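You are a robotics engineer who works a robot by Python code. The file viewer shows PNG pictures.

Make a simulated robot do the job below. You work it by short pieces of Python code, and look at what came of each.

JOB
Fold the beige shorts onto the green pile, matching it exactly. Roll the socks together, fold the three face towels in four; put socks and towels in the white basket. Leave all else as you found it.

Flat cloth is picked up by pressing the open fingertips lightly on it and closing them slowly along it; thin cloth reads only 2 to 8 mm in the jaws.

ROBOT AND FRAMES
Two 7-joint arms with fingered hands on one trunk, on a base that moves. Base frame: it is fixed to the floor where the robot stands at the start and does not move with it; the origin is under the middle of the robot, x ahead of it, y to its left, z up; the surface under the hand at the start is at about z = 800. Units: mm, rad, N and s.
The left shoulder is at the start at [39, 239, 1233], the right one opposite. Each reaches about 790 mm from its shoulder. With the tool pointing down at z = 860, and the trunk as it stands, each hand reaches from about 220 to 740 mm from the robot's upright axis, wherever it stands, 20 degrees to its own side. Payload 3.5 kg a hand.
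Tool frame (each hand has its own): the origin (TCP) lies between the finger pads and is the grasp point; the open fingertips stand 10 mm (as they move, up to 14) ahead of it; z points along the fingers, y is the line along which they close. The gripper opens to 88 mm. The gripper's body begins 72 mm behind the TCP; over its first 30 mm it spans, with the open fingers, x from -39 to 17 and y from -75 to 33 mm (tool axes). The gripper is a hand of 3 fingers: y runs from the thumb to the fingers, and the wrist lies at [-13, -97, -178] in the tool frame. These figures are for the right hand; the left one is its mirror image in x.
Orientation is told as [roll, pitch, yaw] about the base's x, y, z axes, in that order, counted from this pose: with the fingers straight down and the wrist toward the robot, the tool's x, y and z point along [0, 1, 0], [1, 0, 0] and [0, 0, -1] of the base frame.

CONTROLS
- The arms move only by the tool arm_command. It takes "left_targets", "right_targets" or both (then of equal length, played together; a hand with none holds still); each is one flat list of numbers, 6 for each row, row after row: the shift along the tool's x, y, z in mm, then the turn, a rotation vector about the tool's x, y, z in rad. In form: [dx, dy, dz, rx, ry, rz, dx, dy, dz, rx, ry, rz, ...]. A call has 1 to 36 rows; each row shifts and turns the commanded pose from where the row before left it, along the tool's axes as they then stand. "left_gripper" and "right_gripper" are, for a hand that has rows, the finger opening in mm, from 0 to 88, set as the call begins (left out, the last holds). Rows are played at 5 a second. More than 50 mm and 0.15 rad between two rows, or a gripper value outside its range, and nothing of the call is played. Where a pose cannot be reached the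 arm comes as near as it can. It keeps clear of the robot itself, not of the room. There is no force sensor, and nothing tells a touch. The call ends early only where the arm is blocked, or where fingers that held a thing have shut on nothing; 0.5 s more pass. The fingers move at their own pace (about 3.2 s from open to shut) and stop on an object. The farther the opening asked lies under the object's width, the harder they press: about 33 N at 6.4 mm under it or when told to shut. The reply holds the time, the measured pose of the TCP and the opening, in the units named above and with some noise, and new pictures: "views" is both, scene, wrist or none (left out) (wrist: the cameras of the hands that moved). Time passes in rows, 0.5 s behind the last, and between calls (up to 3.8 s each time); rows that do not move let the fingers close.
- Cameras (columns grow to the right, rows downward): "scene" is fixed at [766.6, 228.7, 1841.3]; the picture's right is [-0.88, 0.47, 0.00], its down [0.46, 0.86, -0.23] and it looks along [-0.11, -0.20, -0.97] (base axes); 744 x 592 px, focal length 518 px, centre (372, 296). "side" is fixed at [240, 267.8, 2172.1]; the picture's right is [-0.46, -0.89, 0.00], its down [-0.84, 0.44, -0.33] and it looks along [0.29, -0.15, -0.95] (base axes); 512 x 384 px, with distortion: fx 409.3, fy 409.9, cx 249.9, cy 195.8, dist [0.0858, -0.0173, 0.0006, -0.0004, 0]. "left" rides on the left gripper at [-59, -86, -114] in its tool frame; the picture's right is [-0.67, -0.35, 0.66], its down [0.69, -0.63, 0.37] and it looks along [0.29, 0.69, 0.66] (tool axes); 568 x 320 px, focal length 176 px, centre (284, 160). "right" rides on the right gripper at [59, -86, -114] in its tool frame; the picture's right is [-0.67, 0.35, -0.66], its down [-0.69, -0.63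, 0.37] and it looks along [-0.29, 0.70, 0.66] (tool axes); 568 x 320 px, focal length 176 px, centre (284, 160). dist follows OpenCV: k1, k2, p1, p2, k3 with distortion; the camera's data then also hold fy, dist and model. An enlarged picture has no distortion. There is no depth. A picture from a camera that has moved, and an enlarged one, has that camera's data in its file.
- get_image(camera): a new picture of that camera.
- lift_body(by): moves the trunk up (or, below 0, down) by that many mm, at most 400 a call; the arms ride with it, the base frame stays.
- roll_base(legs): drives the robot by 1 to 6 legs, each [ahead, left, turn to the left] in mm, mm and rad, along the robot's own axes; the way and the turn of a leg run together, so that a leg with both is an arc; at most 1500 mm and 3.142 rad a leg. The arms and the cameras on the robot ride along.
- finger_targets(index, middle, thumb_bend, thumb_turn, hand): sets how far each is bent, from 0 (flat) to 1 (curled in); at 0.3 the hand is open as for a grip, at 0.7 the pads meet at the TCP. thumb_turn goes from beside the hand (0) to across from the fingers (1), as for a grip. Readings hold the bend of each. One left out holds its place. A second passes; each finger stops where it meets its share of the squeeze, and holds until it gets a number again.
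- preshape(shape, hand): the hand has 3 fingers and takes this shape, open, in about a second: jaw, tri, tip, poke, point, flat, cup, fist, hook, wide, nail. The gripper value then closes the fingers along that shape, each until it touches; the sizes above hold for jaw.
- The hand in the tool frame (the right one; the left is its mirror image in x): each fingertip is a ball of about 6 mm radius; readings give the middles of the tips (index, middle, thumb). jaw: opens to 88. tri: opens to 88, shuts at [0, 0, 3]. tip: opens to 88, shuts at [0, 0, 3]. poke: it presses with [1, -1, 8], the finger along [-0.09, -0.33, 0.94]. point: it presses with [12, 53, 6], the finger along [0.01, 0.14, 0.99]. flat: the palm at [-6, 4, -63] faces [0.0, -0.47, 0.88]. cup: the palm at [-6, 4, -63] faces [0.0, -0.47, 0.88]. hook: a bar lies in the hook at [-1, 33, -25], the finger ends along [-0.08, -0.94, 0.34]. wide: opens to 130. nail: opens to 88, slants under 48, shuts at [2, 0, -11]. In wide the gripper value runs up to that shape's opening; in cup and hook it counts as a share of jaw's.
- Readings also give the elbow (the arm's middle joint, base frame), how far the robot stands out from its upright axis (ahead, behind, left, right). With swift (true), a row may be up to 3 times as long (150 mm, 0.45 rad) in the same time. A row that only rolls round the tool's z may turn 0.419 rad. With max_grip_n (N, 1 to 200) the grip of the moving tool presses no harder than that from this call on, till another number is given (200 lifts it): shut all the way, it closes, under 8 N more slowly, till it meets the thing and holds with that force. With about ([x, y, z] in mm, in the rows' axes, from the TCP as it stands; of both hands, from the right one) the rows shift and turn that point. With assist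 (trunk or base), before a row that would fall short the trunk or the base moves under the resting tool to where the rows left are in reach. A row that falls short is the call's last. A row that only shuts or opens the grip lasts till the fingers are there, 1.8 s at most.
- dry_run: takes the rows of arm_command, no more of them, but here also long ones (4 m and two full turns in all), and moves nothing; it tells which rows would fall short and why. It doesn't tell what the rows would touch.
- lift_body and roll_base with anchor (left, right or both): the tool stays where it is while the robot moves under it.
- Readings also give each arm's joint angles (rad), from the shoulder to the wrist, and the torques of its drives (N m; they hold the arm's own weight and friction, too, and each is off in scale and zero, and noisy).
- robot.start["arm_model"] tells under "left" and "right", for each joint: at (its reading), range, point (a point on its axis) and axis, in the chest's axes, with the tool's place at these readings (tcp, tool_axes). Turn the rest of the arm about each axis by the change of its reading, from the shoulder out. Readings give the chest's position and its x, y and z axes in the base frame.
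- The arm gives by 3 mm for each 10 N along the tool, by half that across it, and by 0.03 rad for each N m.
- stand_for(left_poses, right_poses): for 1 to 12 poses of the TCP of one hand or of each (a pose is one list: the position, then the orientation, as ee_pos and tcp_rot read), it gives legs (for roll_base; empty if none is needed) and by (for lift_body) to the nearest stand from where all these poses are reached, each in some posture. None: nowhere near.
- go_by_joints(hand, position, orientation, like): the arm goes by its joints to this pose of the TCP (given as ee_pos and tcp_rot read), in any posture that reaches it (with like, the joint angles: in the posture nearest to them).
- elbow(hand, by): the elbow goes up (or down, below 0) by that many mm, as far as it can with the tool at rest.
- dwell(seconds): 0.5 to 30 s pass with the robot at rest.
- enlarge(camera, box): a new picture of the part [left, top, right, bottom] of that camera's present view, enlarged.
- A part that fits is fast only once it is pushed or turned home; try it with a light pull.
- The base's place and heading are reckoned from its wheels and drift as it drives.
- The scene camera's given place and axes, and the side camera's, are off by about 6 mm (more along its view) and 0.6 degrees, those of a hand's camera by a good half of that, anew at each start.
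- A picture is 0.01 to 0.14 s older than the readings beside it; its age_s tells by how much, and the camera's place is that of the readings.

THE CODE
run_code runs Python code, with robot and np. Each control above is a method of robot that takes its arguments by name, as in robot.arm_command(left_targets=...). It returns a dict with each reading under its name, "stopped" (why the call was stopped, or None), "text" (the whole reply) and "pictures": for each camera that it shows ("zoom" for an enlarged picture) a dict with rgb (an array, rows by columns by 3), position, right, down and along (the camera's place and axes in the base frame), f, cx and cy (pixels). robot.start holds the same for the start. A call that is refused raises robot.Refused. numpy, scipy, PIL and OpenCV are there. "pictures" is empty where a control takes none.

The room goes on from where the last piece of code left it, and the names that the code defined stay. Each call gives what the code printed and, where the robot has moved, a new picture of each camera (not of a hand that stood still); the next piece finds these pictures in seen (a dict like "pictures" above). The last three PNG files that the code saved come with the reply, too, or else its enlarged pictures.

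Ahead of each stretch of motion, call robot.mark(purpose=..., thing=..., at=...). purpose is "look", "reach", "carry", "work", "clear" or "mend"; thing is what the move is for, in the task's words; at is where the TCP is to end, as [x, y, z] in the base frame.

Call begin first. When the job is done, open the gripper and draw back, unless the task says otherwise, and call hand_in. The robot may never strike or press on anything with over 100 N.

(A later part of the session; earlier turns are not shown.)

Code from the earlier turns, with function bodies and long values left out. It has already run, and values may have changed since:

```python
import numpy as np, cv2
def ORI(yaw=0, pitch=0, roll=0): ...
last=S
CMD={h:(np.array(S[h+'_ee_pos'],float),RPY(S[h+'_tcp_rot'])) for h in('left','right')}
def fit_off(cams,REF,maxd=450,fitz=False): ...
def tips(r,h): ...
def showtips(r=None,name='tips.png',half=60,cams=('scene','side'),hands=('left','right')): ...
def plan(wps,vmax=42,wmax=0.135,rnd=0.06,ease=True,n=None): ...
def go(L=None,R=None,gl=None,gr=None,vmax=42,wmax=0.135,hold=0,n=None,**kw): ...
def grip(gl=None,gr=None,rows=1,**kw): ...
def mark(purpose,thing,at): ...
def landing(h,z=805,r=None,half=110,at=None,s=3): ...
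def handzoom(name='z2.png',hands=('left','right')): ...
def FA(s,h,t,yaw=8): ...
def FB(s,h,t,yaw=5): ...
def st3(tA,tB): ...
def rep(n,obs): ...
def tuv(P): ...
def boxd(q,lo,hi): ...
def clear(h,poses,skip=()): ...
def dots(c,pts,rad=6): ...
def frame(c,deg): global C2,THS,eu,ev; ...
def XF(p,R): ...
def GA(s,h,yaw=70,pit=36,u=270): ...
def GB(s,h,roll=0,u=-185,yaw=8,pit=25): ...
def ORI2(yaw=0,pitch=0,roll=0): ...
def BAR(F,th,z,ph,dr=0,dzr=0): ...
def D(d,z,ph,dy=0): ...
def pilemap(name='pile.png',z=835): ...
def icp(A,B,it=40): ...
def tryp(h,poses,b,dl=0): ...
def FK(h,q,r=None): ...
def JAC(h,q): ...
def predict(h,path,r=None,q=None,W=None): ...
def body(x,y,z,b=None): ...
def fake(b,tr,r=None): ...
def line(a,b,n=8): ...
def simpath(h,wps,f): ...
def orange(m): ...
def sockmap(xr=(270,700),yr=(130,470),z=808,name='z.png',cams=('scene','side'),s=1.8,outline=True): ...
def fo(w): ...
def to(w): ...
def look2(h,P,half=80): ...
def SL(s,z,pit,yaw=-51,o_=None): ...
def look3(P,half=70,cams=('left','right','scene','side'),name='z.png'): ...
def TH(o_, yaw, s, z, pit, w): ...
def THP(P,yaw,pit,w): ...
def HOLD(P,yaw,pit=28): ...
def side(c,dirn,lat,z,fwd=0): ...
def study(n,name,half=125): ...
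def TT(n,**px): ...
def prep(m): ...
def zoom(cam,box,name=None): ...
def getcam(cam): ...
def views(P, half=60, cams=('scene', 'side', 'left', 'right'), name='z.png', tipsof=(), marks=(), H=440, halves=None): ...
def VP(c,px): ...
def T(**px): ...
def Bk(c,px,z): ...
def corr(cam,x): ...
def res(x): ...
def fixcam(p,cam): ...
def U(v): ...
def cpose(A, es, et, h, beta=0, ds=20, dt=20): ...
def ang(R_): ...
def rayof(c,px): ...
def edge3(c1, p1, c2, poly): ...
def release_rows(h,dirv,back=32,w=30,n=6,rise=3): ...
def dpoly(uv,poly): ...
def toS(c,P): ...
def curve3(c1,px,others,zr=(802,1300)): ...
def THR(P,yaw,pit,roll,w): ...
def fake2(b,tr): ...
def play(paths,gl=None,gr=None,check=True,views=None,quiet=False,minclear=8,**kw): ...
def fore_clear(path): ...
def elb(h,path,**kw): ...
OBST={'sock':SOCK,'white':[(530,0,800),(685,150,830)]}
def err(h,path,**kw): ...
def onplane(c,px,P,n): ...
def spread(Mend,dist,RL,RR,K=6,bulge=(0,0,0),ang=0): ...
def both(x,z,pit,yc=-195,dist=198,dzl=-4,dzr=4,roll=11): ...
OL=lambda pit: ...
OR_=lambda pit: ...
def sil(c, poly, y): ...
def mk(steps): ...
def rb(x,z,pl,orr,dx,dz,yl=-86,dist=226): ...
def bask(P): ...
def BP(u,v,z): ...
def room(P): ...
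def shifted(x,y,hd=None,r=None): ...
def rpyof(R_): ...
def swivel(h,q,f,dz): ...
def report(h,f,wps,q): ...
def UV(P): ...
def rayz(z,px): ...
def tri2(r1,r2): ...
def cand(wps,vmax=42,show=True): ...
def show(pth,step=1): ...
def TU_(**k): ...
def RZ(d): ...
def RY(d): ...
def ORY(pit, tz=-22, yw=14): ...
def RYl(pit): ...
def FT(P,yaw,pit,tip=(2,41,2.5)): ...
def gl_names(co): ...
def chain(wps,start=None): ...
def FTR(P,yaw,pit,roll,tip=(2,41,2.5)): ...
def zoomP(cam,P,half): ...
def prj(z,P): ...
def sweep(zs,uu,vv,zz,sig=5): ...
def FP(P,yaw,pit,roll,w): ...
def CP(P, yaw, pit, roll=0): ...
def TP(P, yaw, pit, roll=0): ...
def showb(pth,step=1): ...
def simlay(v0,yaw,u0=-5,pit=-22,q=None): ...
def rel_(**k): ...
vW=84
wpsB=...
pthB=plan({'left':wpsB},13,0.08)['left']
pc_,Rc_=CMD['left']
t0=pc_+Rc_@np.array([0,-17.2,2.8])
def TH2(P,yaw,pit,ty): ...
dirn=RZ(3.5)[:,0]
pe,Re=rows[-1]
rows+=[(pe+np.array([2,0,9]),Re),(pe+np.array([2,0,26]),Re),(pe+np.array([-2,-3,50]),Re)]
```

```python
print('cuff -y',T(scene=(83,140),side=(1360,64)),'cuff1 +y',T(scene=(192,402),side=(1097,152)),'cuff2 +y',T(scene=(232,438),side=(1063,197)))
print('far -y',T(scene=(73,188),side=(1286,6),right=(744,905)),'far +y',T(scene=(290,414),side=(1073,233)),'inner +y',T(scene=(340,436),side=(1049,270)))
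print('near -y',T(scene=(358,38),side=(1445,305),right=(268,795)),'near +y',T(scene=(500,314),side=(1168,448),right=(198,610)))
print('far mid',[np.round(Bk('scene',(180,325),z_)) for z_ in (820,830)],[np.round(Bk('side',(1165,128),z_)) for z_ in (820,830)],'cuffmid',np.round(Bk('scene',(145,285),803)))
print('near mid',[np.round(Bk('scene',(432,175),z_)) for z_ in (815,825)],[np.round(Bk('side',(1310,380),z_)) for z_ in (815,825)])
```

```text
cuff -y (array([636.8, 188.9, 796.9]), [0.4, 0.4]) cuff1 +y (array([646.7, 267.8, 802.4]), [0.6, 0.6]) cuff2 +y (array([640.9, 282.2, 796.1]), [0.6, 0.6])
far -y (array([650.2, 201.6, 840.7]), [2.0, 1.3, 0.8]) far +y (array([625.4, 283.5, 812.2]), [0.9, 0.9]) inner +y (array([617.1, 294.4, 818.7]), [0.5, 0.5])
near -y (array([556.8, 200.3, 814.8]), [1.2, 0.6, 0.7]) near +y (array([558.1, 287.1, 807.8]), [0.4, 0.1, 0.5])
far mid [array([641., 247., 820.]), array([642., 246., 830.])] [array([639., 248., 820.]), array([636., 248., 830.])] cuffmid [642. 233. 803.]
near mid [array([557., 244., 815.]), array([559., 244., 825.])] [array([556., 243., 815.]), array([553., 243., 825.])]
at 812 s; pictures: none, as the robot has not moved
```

```python
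OBST.pop('sock',None)
Rs=ORI(1,0,0)
Ps=np.array([599,249,811.5])
wps=[(BP(95,10,965),ORI(2,0,0)),(np.array([640,380,950]),Rs),(np.array([602,256,900]),Rs),(Ps+np.array([0,0,55]),Rs)]
pth=plan({'left':wps},42,0.135)['left']
print(len(pth),elb('left',pth),err('left',pth),clear('left',pth))
for yaw,pit,uu_,vv_ in [(15,12,165,190),(25,14,165,190),(25,10,150,192),(35,14,165,192)]:
    Rb=ORI(yaw,pit,0)
    L_=chain([(Ps,Rs),(Ps+np.array([0,10,110]),Rs),(np.array([680,480,985]),ORI(yaw*0.6,pit,0)),(BP(uu_+10,vv_-15,965),ORI(yaw,pit+4,0)),(BP(uu_+10,vv_,880),ORI(yaw,pit+4,0)),(BP(uu_,vv_,818),Rb)],pth[-1])[::2]
    e=elb('left',pth+L_); print(yaw,pit,e[1],e[3],e[-1],err('left',pth+L_),clear('left',L_[-8:]))
```

```text
13 ('elbow end', [462.0, 536.0, 1116.0], 'q', [1.68, 0.91, -1.51, 2.1, 1.34, -1.63, 2.19], 'min clear', [('wallL', (35, 3, 'elbow')), ('basket', (175, 0, 'w'))]) 0.3 (98, 12, 'thumb', 'table')
15 12 [378.0, 638.0, 1070.0] [1.28, 1.25, -1.4, 0.94, 1.54, -0.45, 0.57] [('wallL', (13, 36, 'w')), ('basket', (49, 36, 'w'))] 0.4 (13, 7, 'wrist', 'wallL')
25 14 [379.0, 637.0, 1076.0] [1.32, 1.26, -1.46, 1.03, 1.11, -0.55, 1.19] [('wallL', (21, 26, 'elbow')), ('basket', (44, 36, 'w'))] 0.4 (25, 7, 'knuckle', 'wallL')
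25 10 [372.0, 643.0, 1081.0] [1.31, 1.29, -1.45, 1.06, 1.26, -0.61, 1.08] [('wallL', (22, 27, 'elbow')), ('basket', (52, 36, 'w'))] 0.4 (22, 7, 'knuckle', 'wallL')
35 14 [388.0, 630.0, 1076.0] [1.35, 1.22, -1.49, 1.04, 1.03, -0.73, 1.49] [('wallL', (28, 26, 'elbow')), ('basket', (47, 36, 'w'))] 0.4 (23, 7, 'knuckle', 'wallL')
at 812 s; pictures: none, as the robot has not moved
```

```python
mark('reach','rolled socks',Ps)
play({'left':pth},gl=88,max_grip_n=6)
off=np.array(last['left_ee_pos'])-CMD['left'][0]
tpm=[Ps+off+Rs@np.array(t) for t in last['left_fingertips']]
print(np.round(tpm,1))
views(np.array([598,248,820]),80,cams=('scene','side','left','right'),name='v1.png',marks=tpm)
```

```text
t 815.1 stopped None base [100.0, 163.1, 0.011] chest [135.9, 163.1, 1090.3]
left [598.5, 250.0, 866.0] err [-0.5  1.  -0.5] rpy [ 0.1 -0.1  1.4] w 81.3 elbow [460.0, 538.0, 1113.0] tips [[-4.7, 48.9, 2.1], [8.8, 50.2, 4.5], [-0.3, -49.4, 0.8]]
[[647.5 246.2 808.9]
 [648.5 259.7 806.5]
 [549.1 248.8 810.2]]
at 816 s; pictures: scene, left, side, v1.png
```

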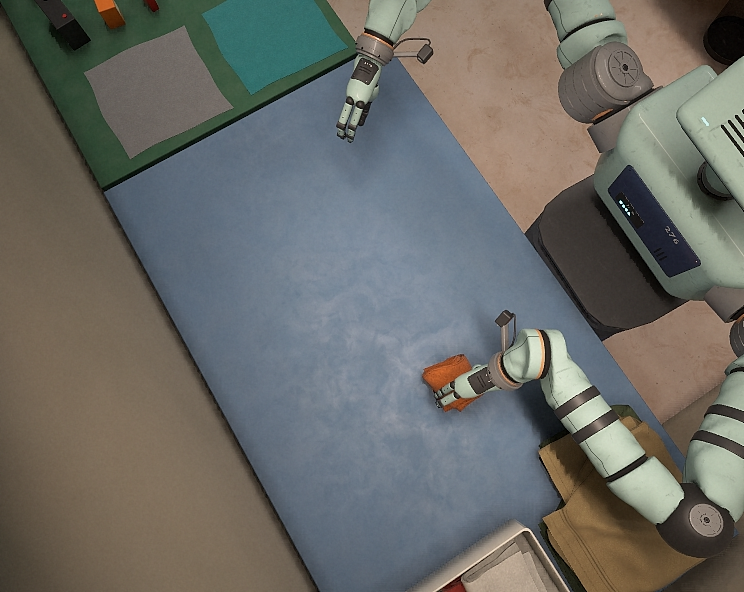

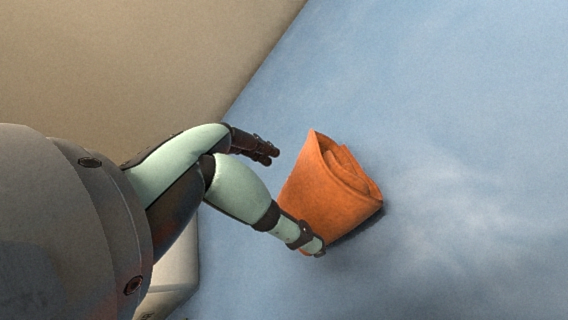

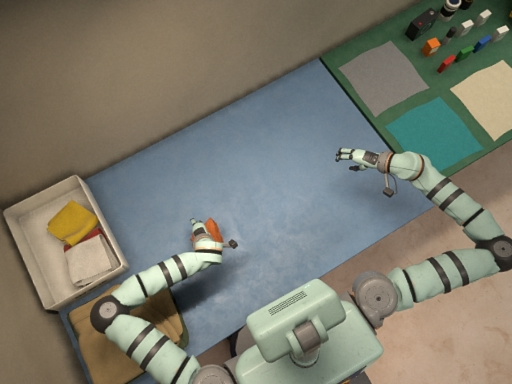

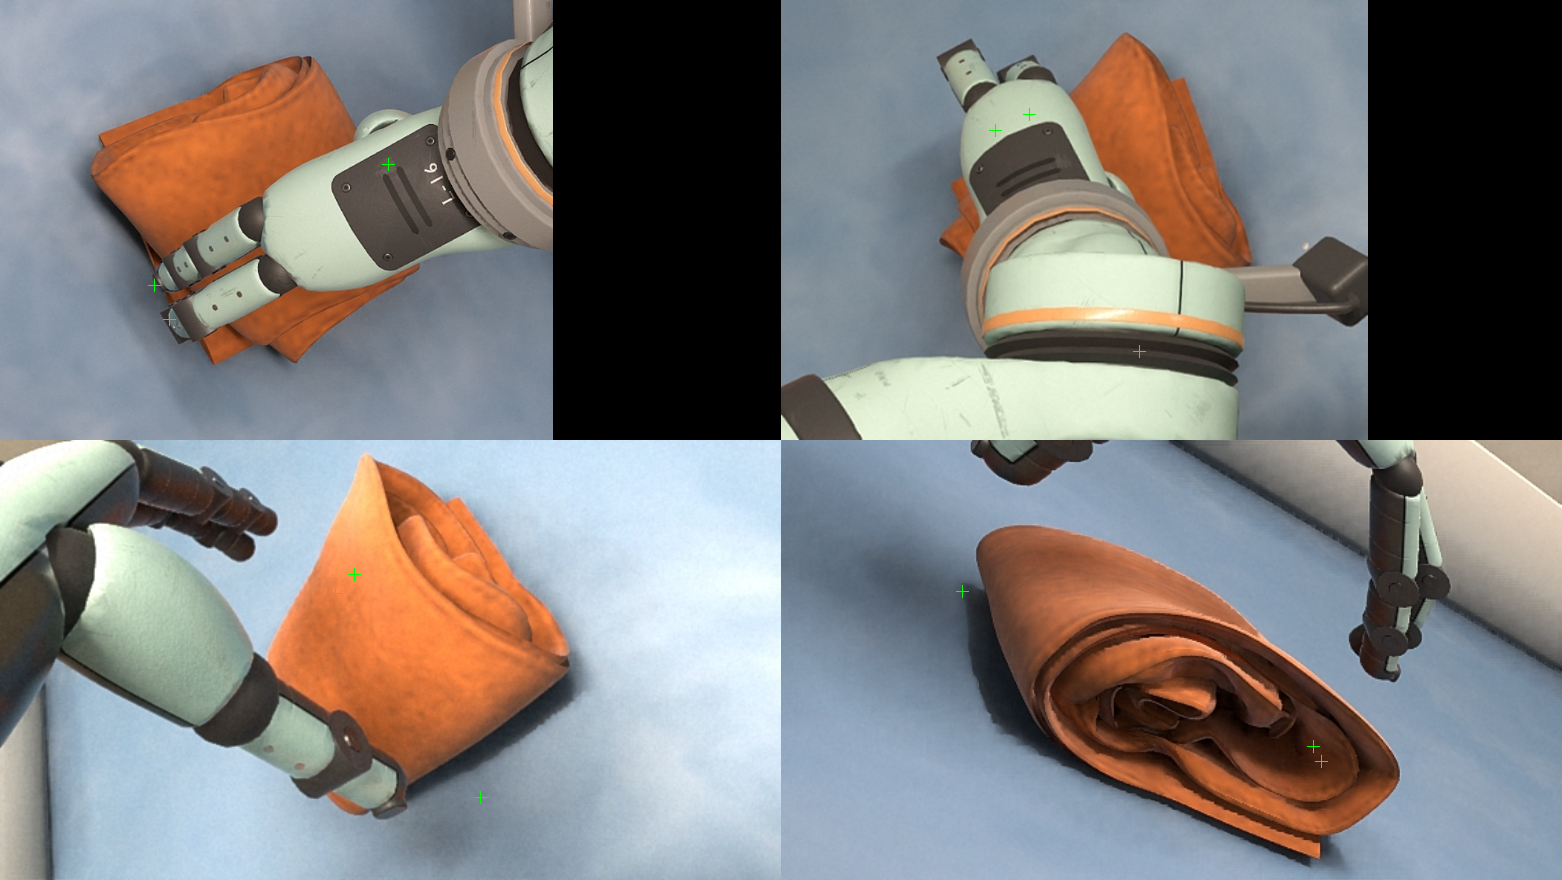

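```python
Ps=np.array([602.5,247.5,812.0])
go(L=[(np.array([600.5,248,835]),Rs),(Ps,Rs)],vmax=16)
print(np.round(tips(last,'left'),1))
views(np.array([598,248,820]),80,cams=('scene','side','left','right'),name='v2.png',tipsof=('left',))
play({'left':[(Ps,Rs)]*9},gl=30,max_grip_n=6)
print(np.round(tips(last,'left'),1))
views(np.array([598,248,825]),80,cams=('scene','side','left','right'),name='v1.png',tipsof=('left',))
```

```text
t 819.2 stopped None base [100.0, 163.1, 0.011] chest [136.2, 162.8, 1089.3]
left [601.8, 248.7, 811.3] err [-0.7  1.2 -0.7] rpy [ 0.  -0.1  1.3] w 81.3 elbow [463.0, 532.0, 1078.0] tips [[-4.7, 48.9, 2.1], [8.8, 50.2, 4.5], [-0.3, -49.4, 0.8]]
[[650.8 245.1 809.3]
 [651.8 258.7 806.9]
 [552.4 247.3 810.4]]
t 823.6 stopped None base [100.0, 163.1, 0.011] chest [136.1, 162.9, 1089.4]
left [601.8, 248.7, 811.7] err [-0.7  1.2 -0.3] rpy [ 0.  -0.2  1.3] w 24.1 elbow [463.0, 532.0, 1078.0] tips [[-4.7, 16.9, 2.7], [8.7, 17.5, 2.8], [-0.4, -20.4, 2.7]]
[[618.8 244.4 809.1]
 [619.1 257.8 809. ]
 [581.4 247.8 808.9]]
at 824 s; pictures: scene, left, side, v2.png, v1.png
```

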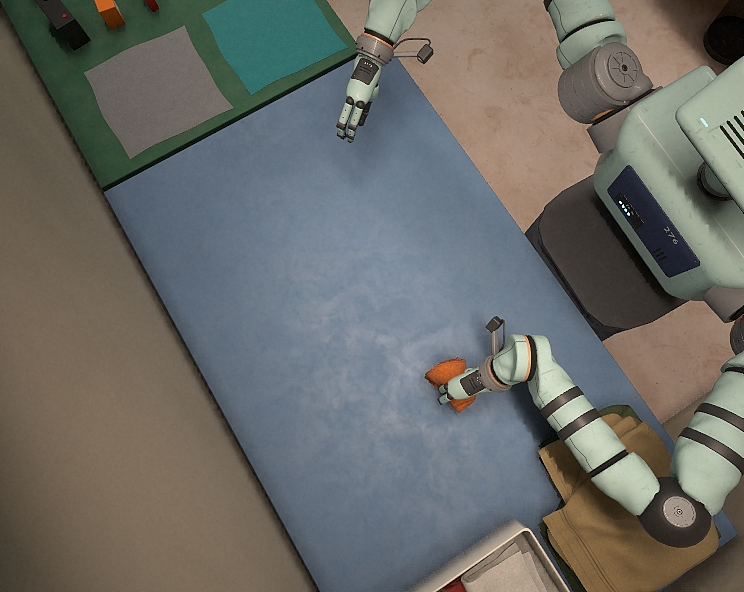

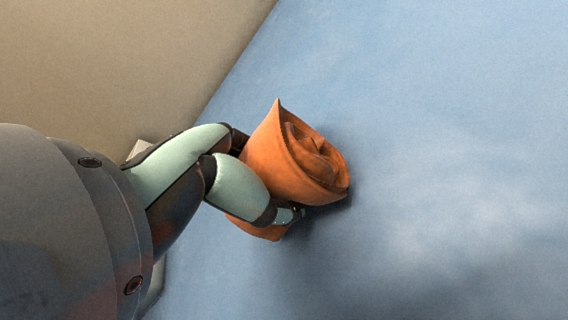

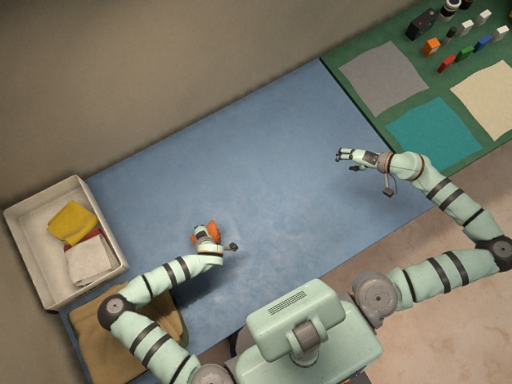

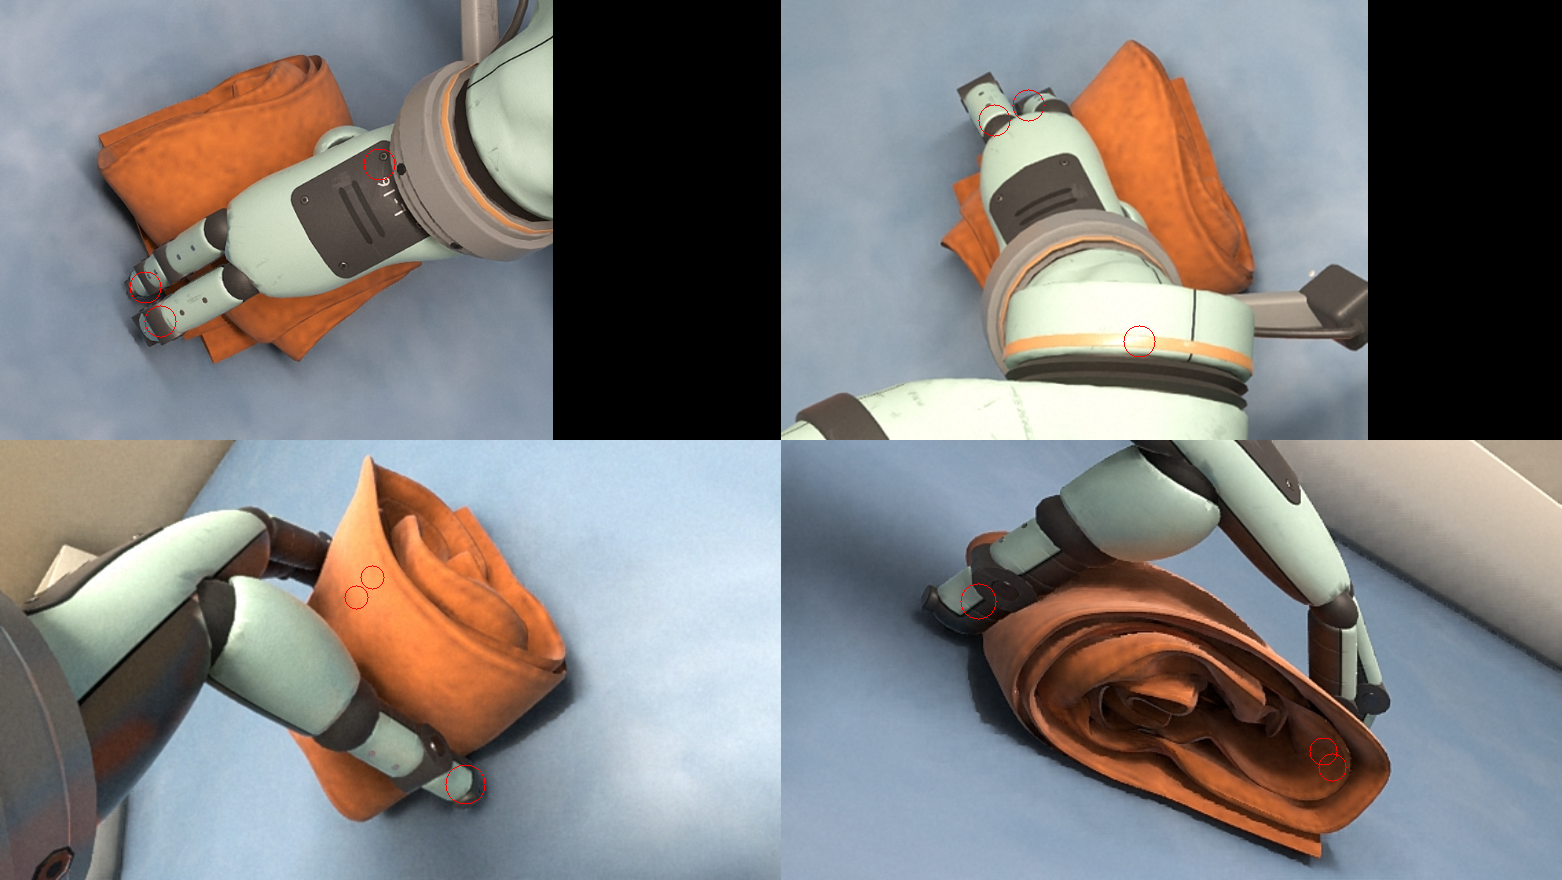

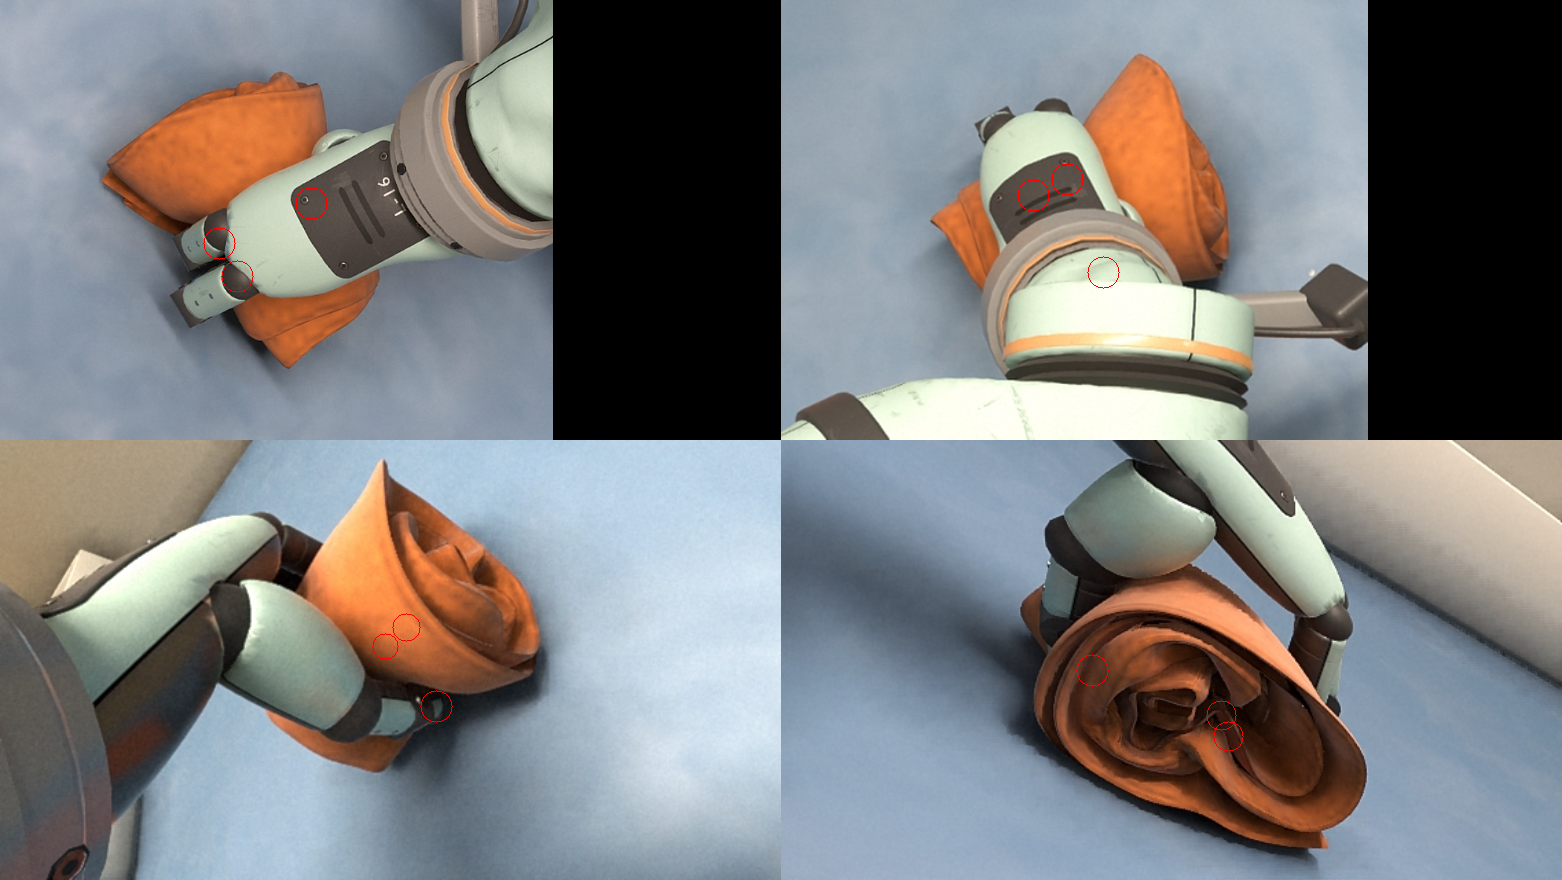

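```python
mark('carry','rolled socks',BP(165,190,818))
rows=[(Ps,Rs)]+[(Ps+np.array([0,0.1*h,h]),Rs) for h in (3,9,18,30,45,62,80)]
play({'left':rows},gl=18,max_grip_n=6)
print(np.round(tips(last,'left'),1))
views(np.array([600,256,895]),80,cams=('scene','side','left','right'),name='v1.png',tipsof=('left',))
```

```text
t 826.5 stopped None base [100.0, 163.1, 0.011] chest [136.2, 163.0, 1089.3]
left [601.6, 256.7, 891.3] err [-0.9  1.2 -0.7] rpy [ 0.  -0.2  1.3] w 15.0 elbow [455.1, 546.0, 1130.0] tips [[-4.1, 13.1, 4.0], [8.3, 14.4, 4.0], [-0.5, -17.8, 3.0]]
[[614.8 252.9 887.3]
 [615.8 265.3 887.3]
 [583.8 255.8 888.2]]
at 827 s; pictures: scene, left, side, v1.png
```

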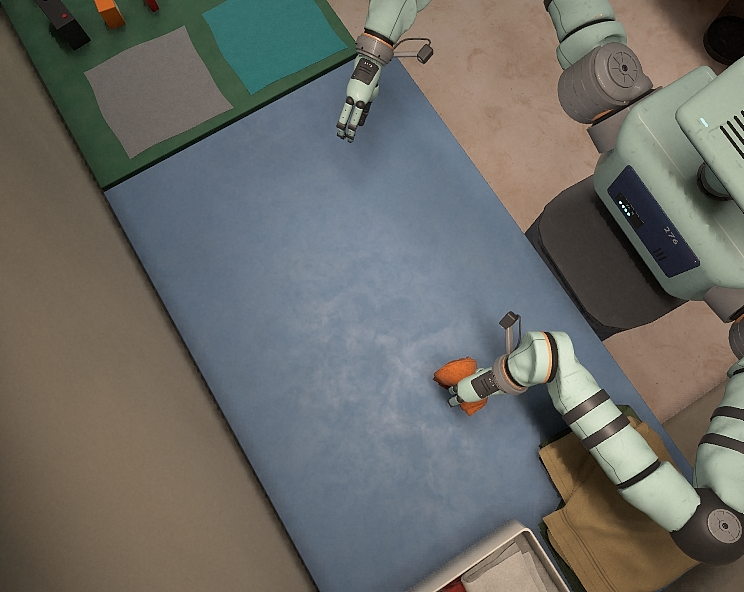

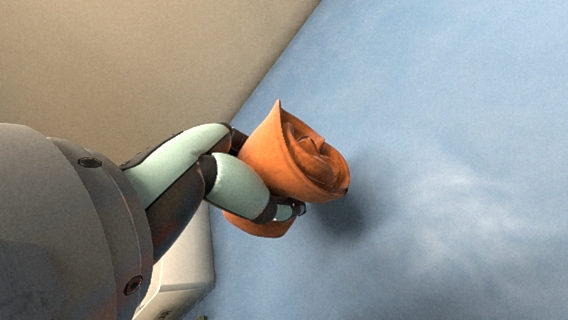

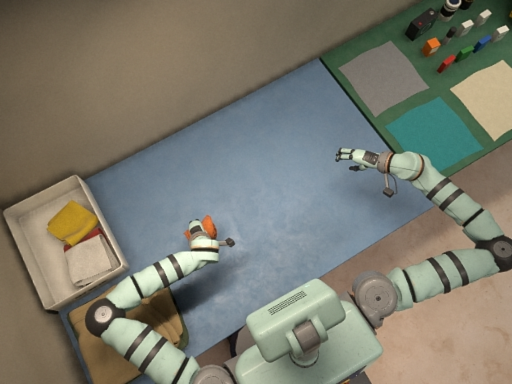

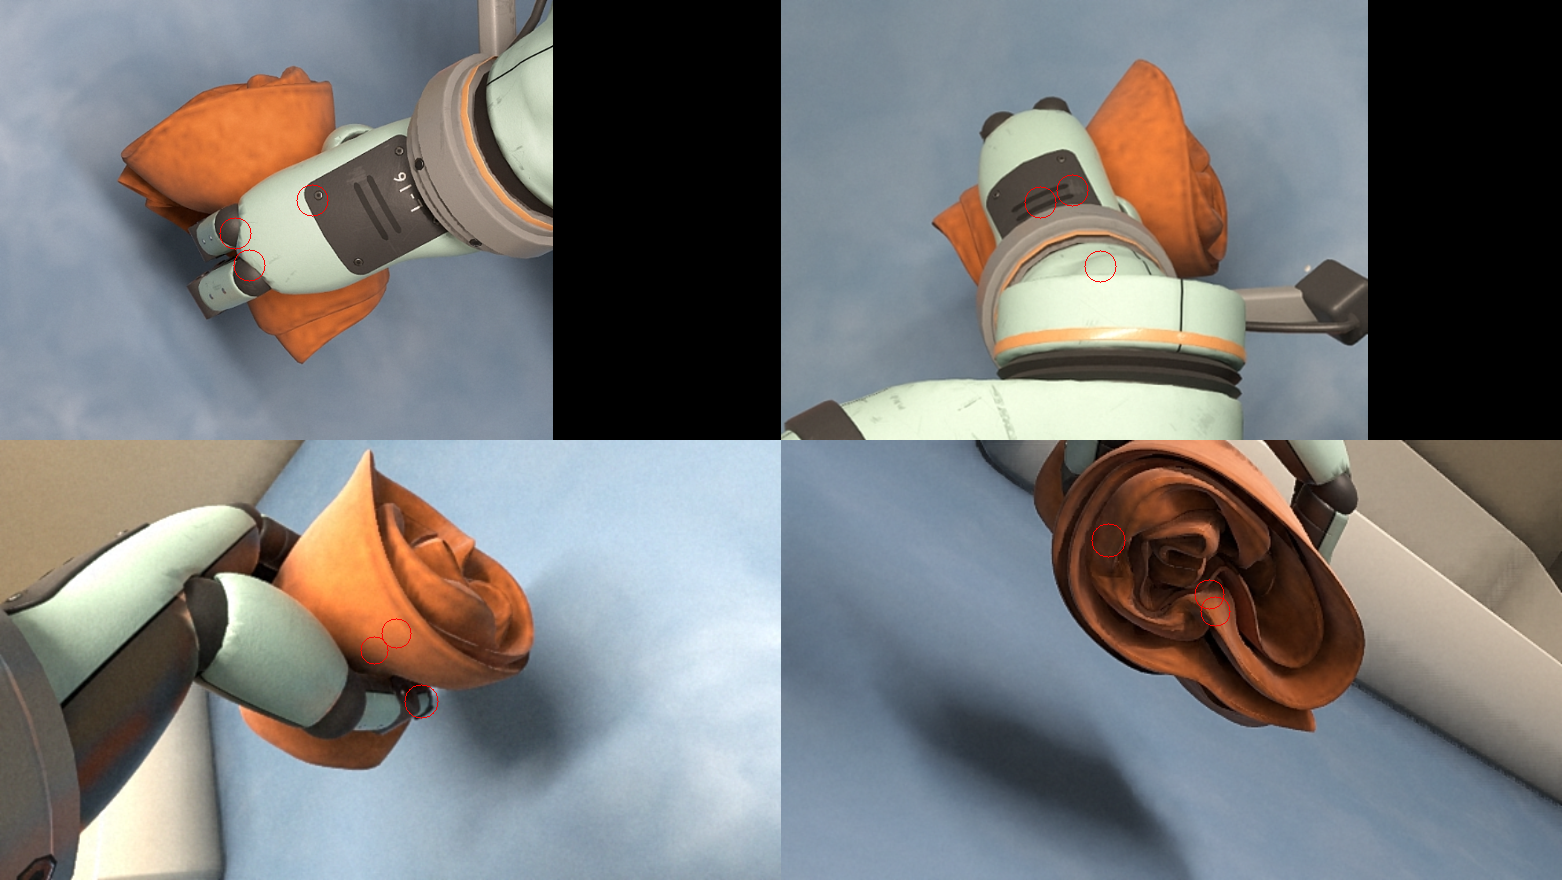

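```python
def outline(uc,vc,yaw):
    c=BP(uc,vc,815); Rr_=RZ(yaw)
    return [c+Rr_@np.array([a,b,0]) for a,b in [(-44,-48),(48,-48),(42,0),(22,48),(-44,42),(50,0),(-50,0)]]
views(BP(150,140,820),150,cams=('side',),name='v1.png',H=500,marks=outline(150,193,14)+[BP(u_,244,804) for u_ in (50,100,150,200,250)])
for yaw,pit,uu_,vv_ in [(14,8,140,193),(20,8,140,193),(20,10,150,192),(22,10,160,191)]:
    Rb=ORI(yaw,pit,0)
    wps=[(np.array([640,380,955]),ORI(yaw*0.5,2,0)),(BP(uu_-25,45,965),ORI(yaw+4,pit-2,0)),(BP(uu_,vv_-25,945),ORI(yaw+2,pit,0)),(BP(uu_,vv_-2,890),Rb),(BP(uu_,vv_,822),Rb)]
    L_=plan({'left':wps},38,0.13)['left']
    e=elb('left',L_); print(yaw,pit,uu_,len(L_),e[1],e[3],e[-1],err('left',L_),clear('left',L_[-6:]))
```

```text
14 8 140 18 [361.0, 650.0, 1074.0] [1.23, 1.32, -1.33, 1.02, 1.62, -0.55, 0.52] [('wallL', (6, 17, 'w')), ('basket', (52, 17, 'w'))] 0.3 (5, 5, 'wrist', 'wallL')
20 8 140 18 [364.0, 648.0, 1078.0] [1.26, 1.32, -1.37, 1.06, 1.44, -0.59, 0.82] [('wallL', (18, 17, 'w')), ('basket', (53, 17, 'w'))] 0.3 (17, 5, 'ring', 'wallL')
20 10 150 18 [369.0, 645.0, 1074.0] [1.27, 1.29, -1.38, 1.03, 1.38, -0.56, 0.84] [('wallL', (21, 17, 'w')), ('basket', (49, 17, 'w'))] 0.3 (19, 5, 'ring', 'wallL')
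22 10 160 18 [379.0, 637.0, 1069.0] [1.28, 1.25, -1.37, 0.97, 1.38, -0.59, 0.87] [('wallL', (26, 16, 'w')), ('basket', (52, 17, 'w'))] 0.4 (22, 5, 'ring', 'wallL')
at 831 s; pictures: v1.png
```

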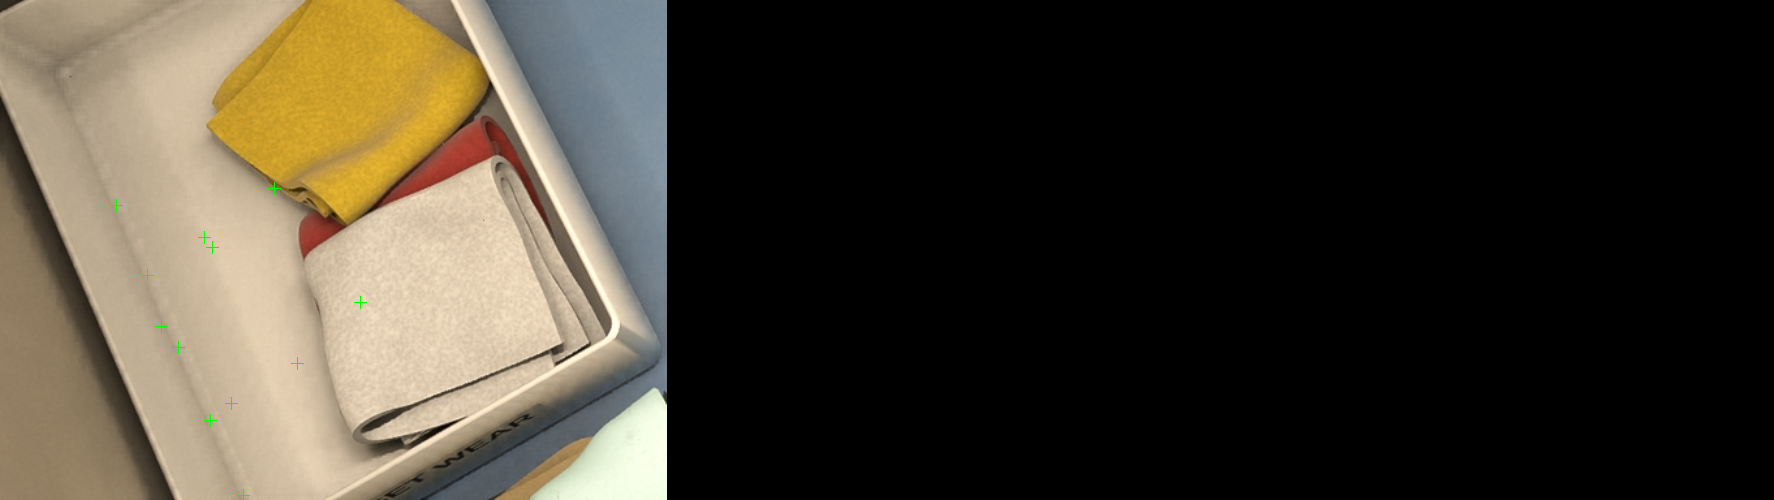

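```python
yaw,pit,uu_,vv_=24,14,183,189
Rb=ORI(yaw,pit,0)
wps=[(np.array([645,380,955]),ORI(12,3,0)),(BP(uu_-45,45,962),ORI(yaw,pit-4,0)),(BP(uu_-4,vv_-22,945),ORI(yaw,pit,0)),(BP(uu_,vv_-1,890),Rb),(BP(uu_,vv_,858),Rb)]
L_=plan({'left':wps},38,0.13)['left']
dn=line(L_[-1],(BP(uu_,vv_,821),Rb))
e=elb('left',L_+dn); print(len(L_),e[1],e[3],e[-1],err('left',L_+dn),clear('left',(L_+dn)[-9:]))
assert e[-1][0][1][0]>=15 and err('left',L_+dn)<1
play({'left':L_},gl=18,max_grip_n=6)
views(BP(185,175,830),100,cams=('side','left'),name='v1.png',tipsof=('left',),H=500)
```

```text
18 [394.0, 622.0, 1059.0] [1.3, 1.17, -1.38, 0.88, 1.24, -0.54, 0.97] [('wallL', (36, 16, 'w')), ('basket', (47, 25, 'w'))] 0.3 (26, 8, 'knuckle', 'wallL')
t 839.7 stopped None base [100.0, 163.1, 0.011] chest [135.5, 164.1, 1091.3]
left [792.7, 712.5, 856.3] err [-1.4  1.7 -1.7] rpy [  0.  -13.8  24.2] w 14.6 elbow [384.0, 633.0, 1080.0] tips [[-4.1, 13.1, 4.0], [8.3, 14.4, 4.0], [-0.5, -17.8, 3.0]]
at 840 s; pictures: scene, left, side, v1.png
```

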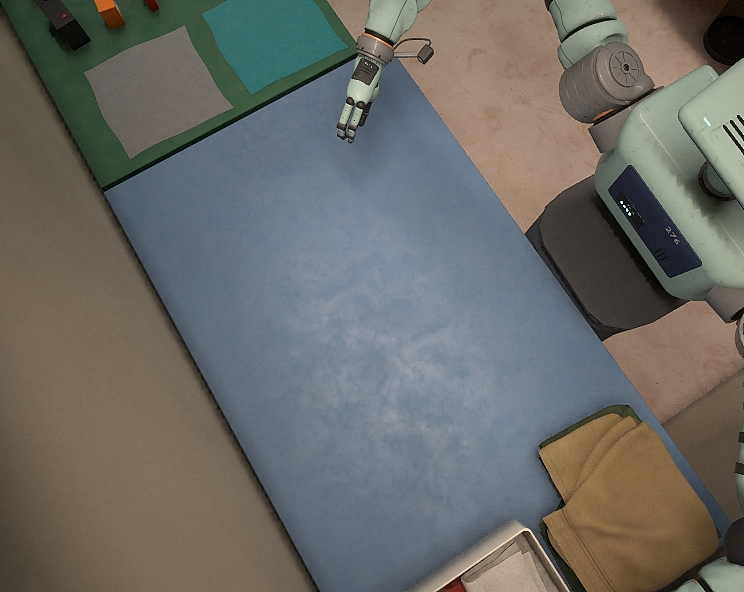

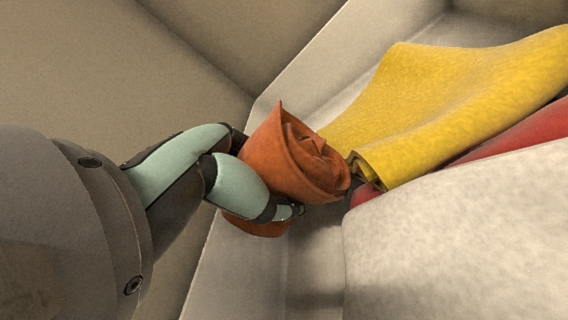

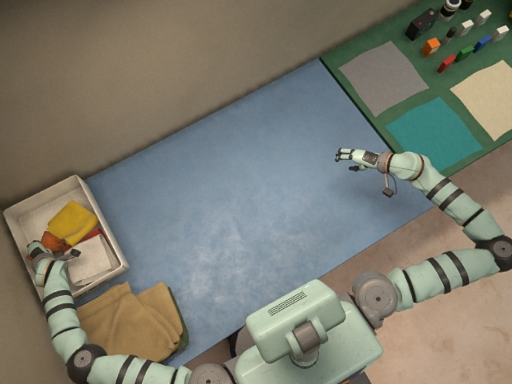

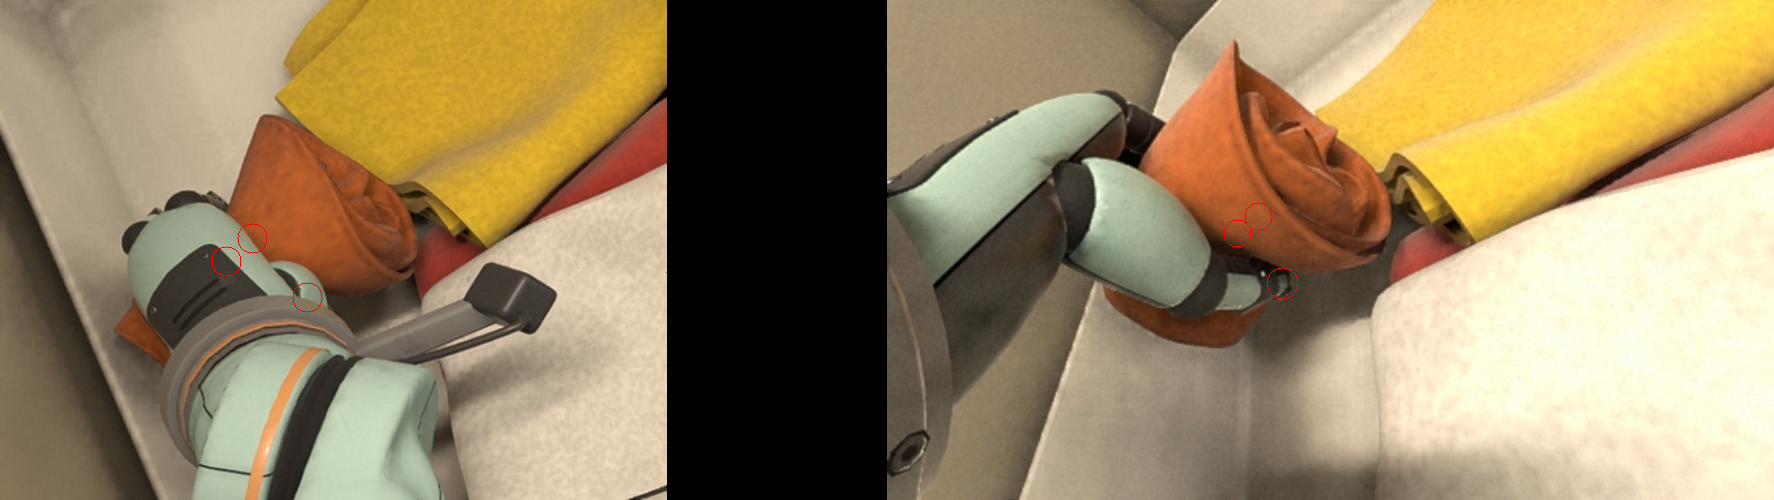

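```python
print(TU_(side=(415,262),left=(1390,232)),TU_(side=(265,116),left=(1235,42)),[np.round(UV(Bk('side',(117,328),z_))).tolist() for z_ in (865,885)])
Pd=BP(186,192,822.5)
dn=plan({'left':[(Pd,Rb)]},10,0.1)['left']
print(len(dn),elb('left',dn),err('left',dn),clear('left',dn))
play({'left':dn},gl=18,max_grip_n=6)
print(np.round([UV(t) for t in tips(last,'left')],1))
views(BP(185,175,825),100,cams=('side','left'),name='v1.png',tipsof=('left',),H=500)
```

```text
([149.0, 133.0, 875.0], [3.7, 3.7]) ([214.0, 152.0, 910.0], [1.4, 1.4]) [[186.0, 246.0, 865.0], [177.0, 239.0, 885.0]]
6 ('elbow end', [397.0, 619.0, 1057.0], 'q', [1.29, 1.15, -1.36, 0.83, 1.27, -0.54, 0.92], 'min clear', [('wallL', (33, 4, 'w')), ('basket', (50, 5, 'w'))]) 0.2 (23, 5, 'knuckle', 'wallL')
t 841.2 stopped None base [100.0, 163.1, 0.011] chest [135.4, 164.0, 1091.3]
left [795.9, 716.1, 821.6] err [-1.   2.1 -0.9] rpy [  0.  -13.8  24.2] w 14.6 elbow [393.0, 622.0, 1058.0] tips [[-4.1, 13.1, 4.0], [8.3, 14.4, 4.0], [-0.5, -17.8, 3.0]]
[[199. 195. 821.]
 [196. 207. 821.]
 [170. 188. 814.]]
at 842 s; pictures: scene, left, side, v1.png
```

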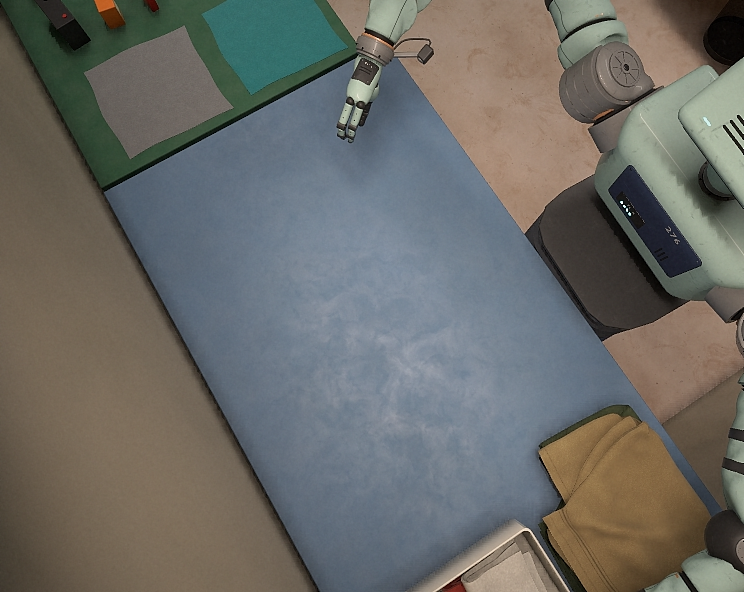

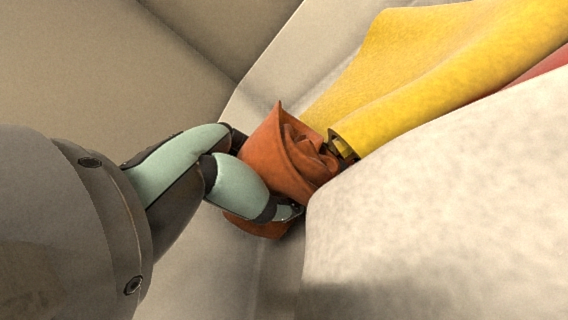

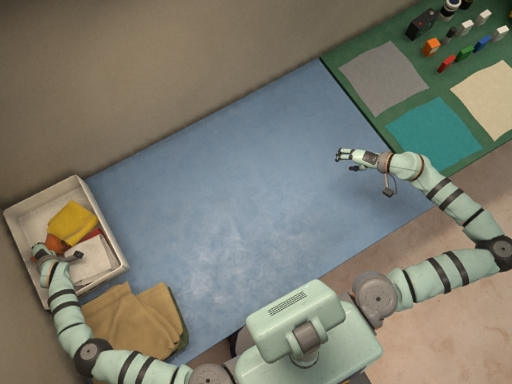

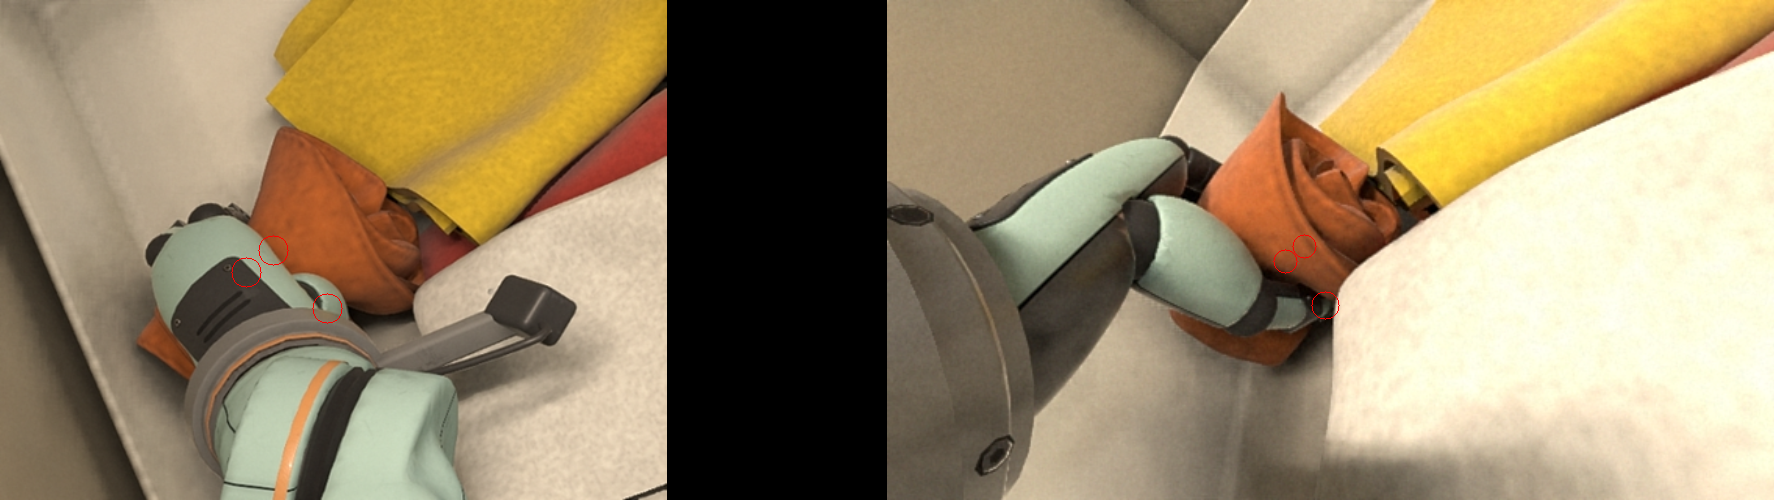

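```python
Ro_=ORI(22,10,0)
rows=line((Pd,Rb),(Pd+np.array([0,0,1.5]),Ro_))
rows=plan({'left':[(Pd+np.array([0,-1,1.5]),Ro_)]},5,0.02,n=12)['left']
pe=rows[-1][0]
print(len(rows),np.round([UV(pe+Ro_@np.array(t)) for t in [(-5,49,2),(9,50,4),(0,-49,1),(20,62,-30)]]))
print(elb('left',rows),err('left',rows),clear('left',rows))
mark('clear','rolled socks',pe+np.array([0,0,90]))
play({'left':rows},gl=86,max_grip_n=6)
views(BP(185,185,825),100,cams=('side','left'),name='v1.png',tipsof=('left',),H=500)
```

```text
12 [[234. 202. 831.]
 [230. 215. 829.]
 [140. 176. 815.]
 [233. 228. 864.]]
('elbow end', [405.0, 611.0, 1054.0], 'q', [1.3, 1.11, -1.3, 0.73, 1.51, -0.61, 0.64], 'min clear', [('wallL', (26, 9, 'w')), ('basket', (50, 0, 'w'))]) 0.1 (22, 9, 'ring', 'wallL')
t 844.1 stopped None base [100.0, 163.1, 0.011] chest [135.6, 164.0, 1091.3]
left [796.7, 714.8, 823.0] err [-0.2  1.8 -1. ] rpy [  0.  -10.2  22.1] w 85.7 elbow [401.0, 614.0, 1056.0] tips [[-4.6, 49.0, 1.6], [9.3, 48.9, 2.7], [-0.8, -49.7, 0.7]]
at 844 s; pictures: scene, left, side, v1.png
```

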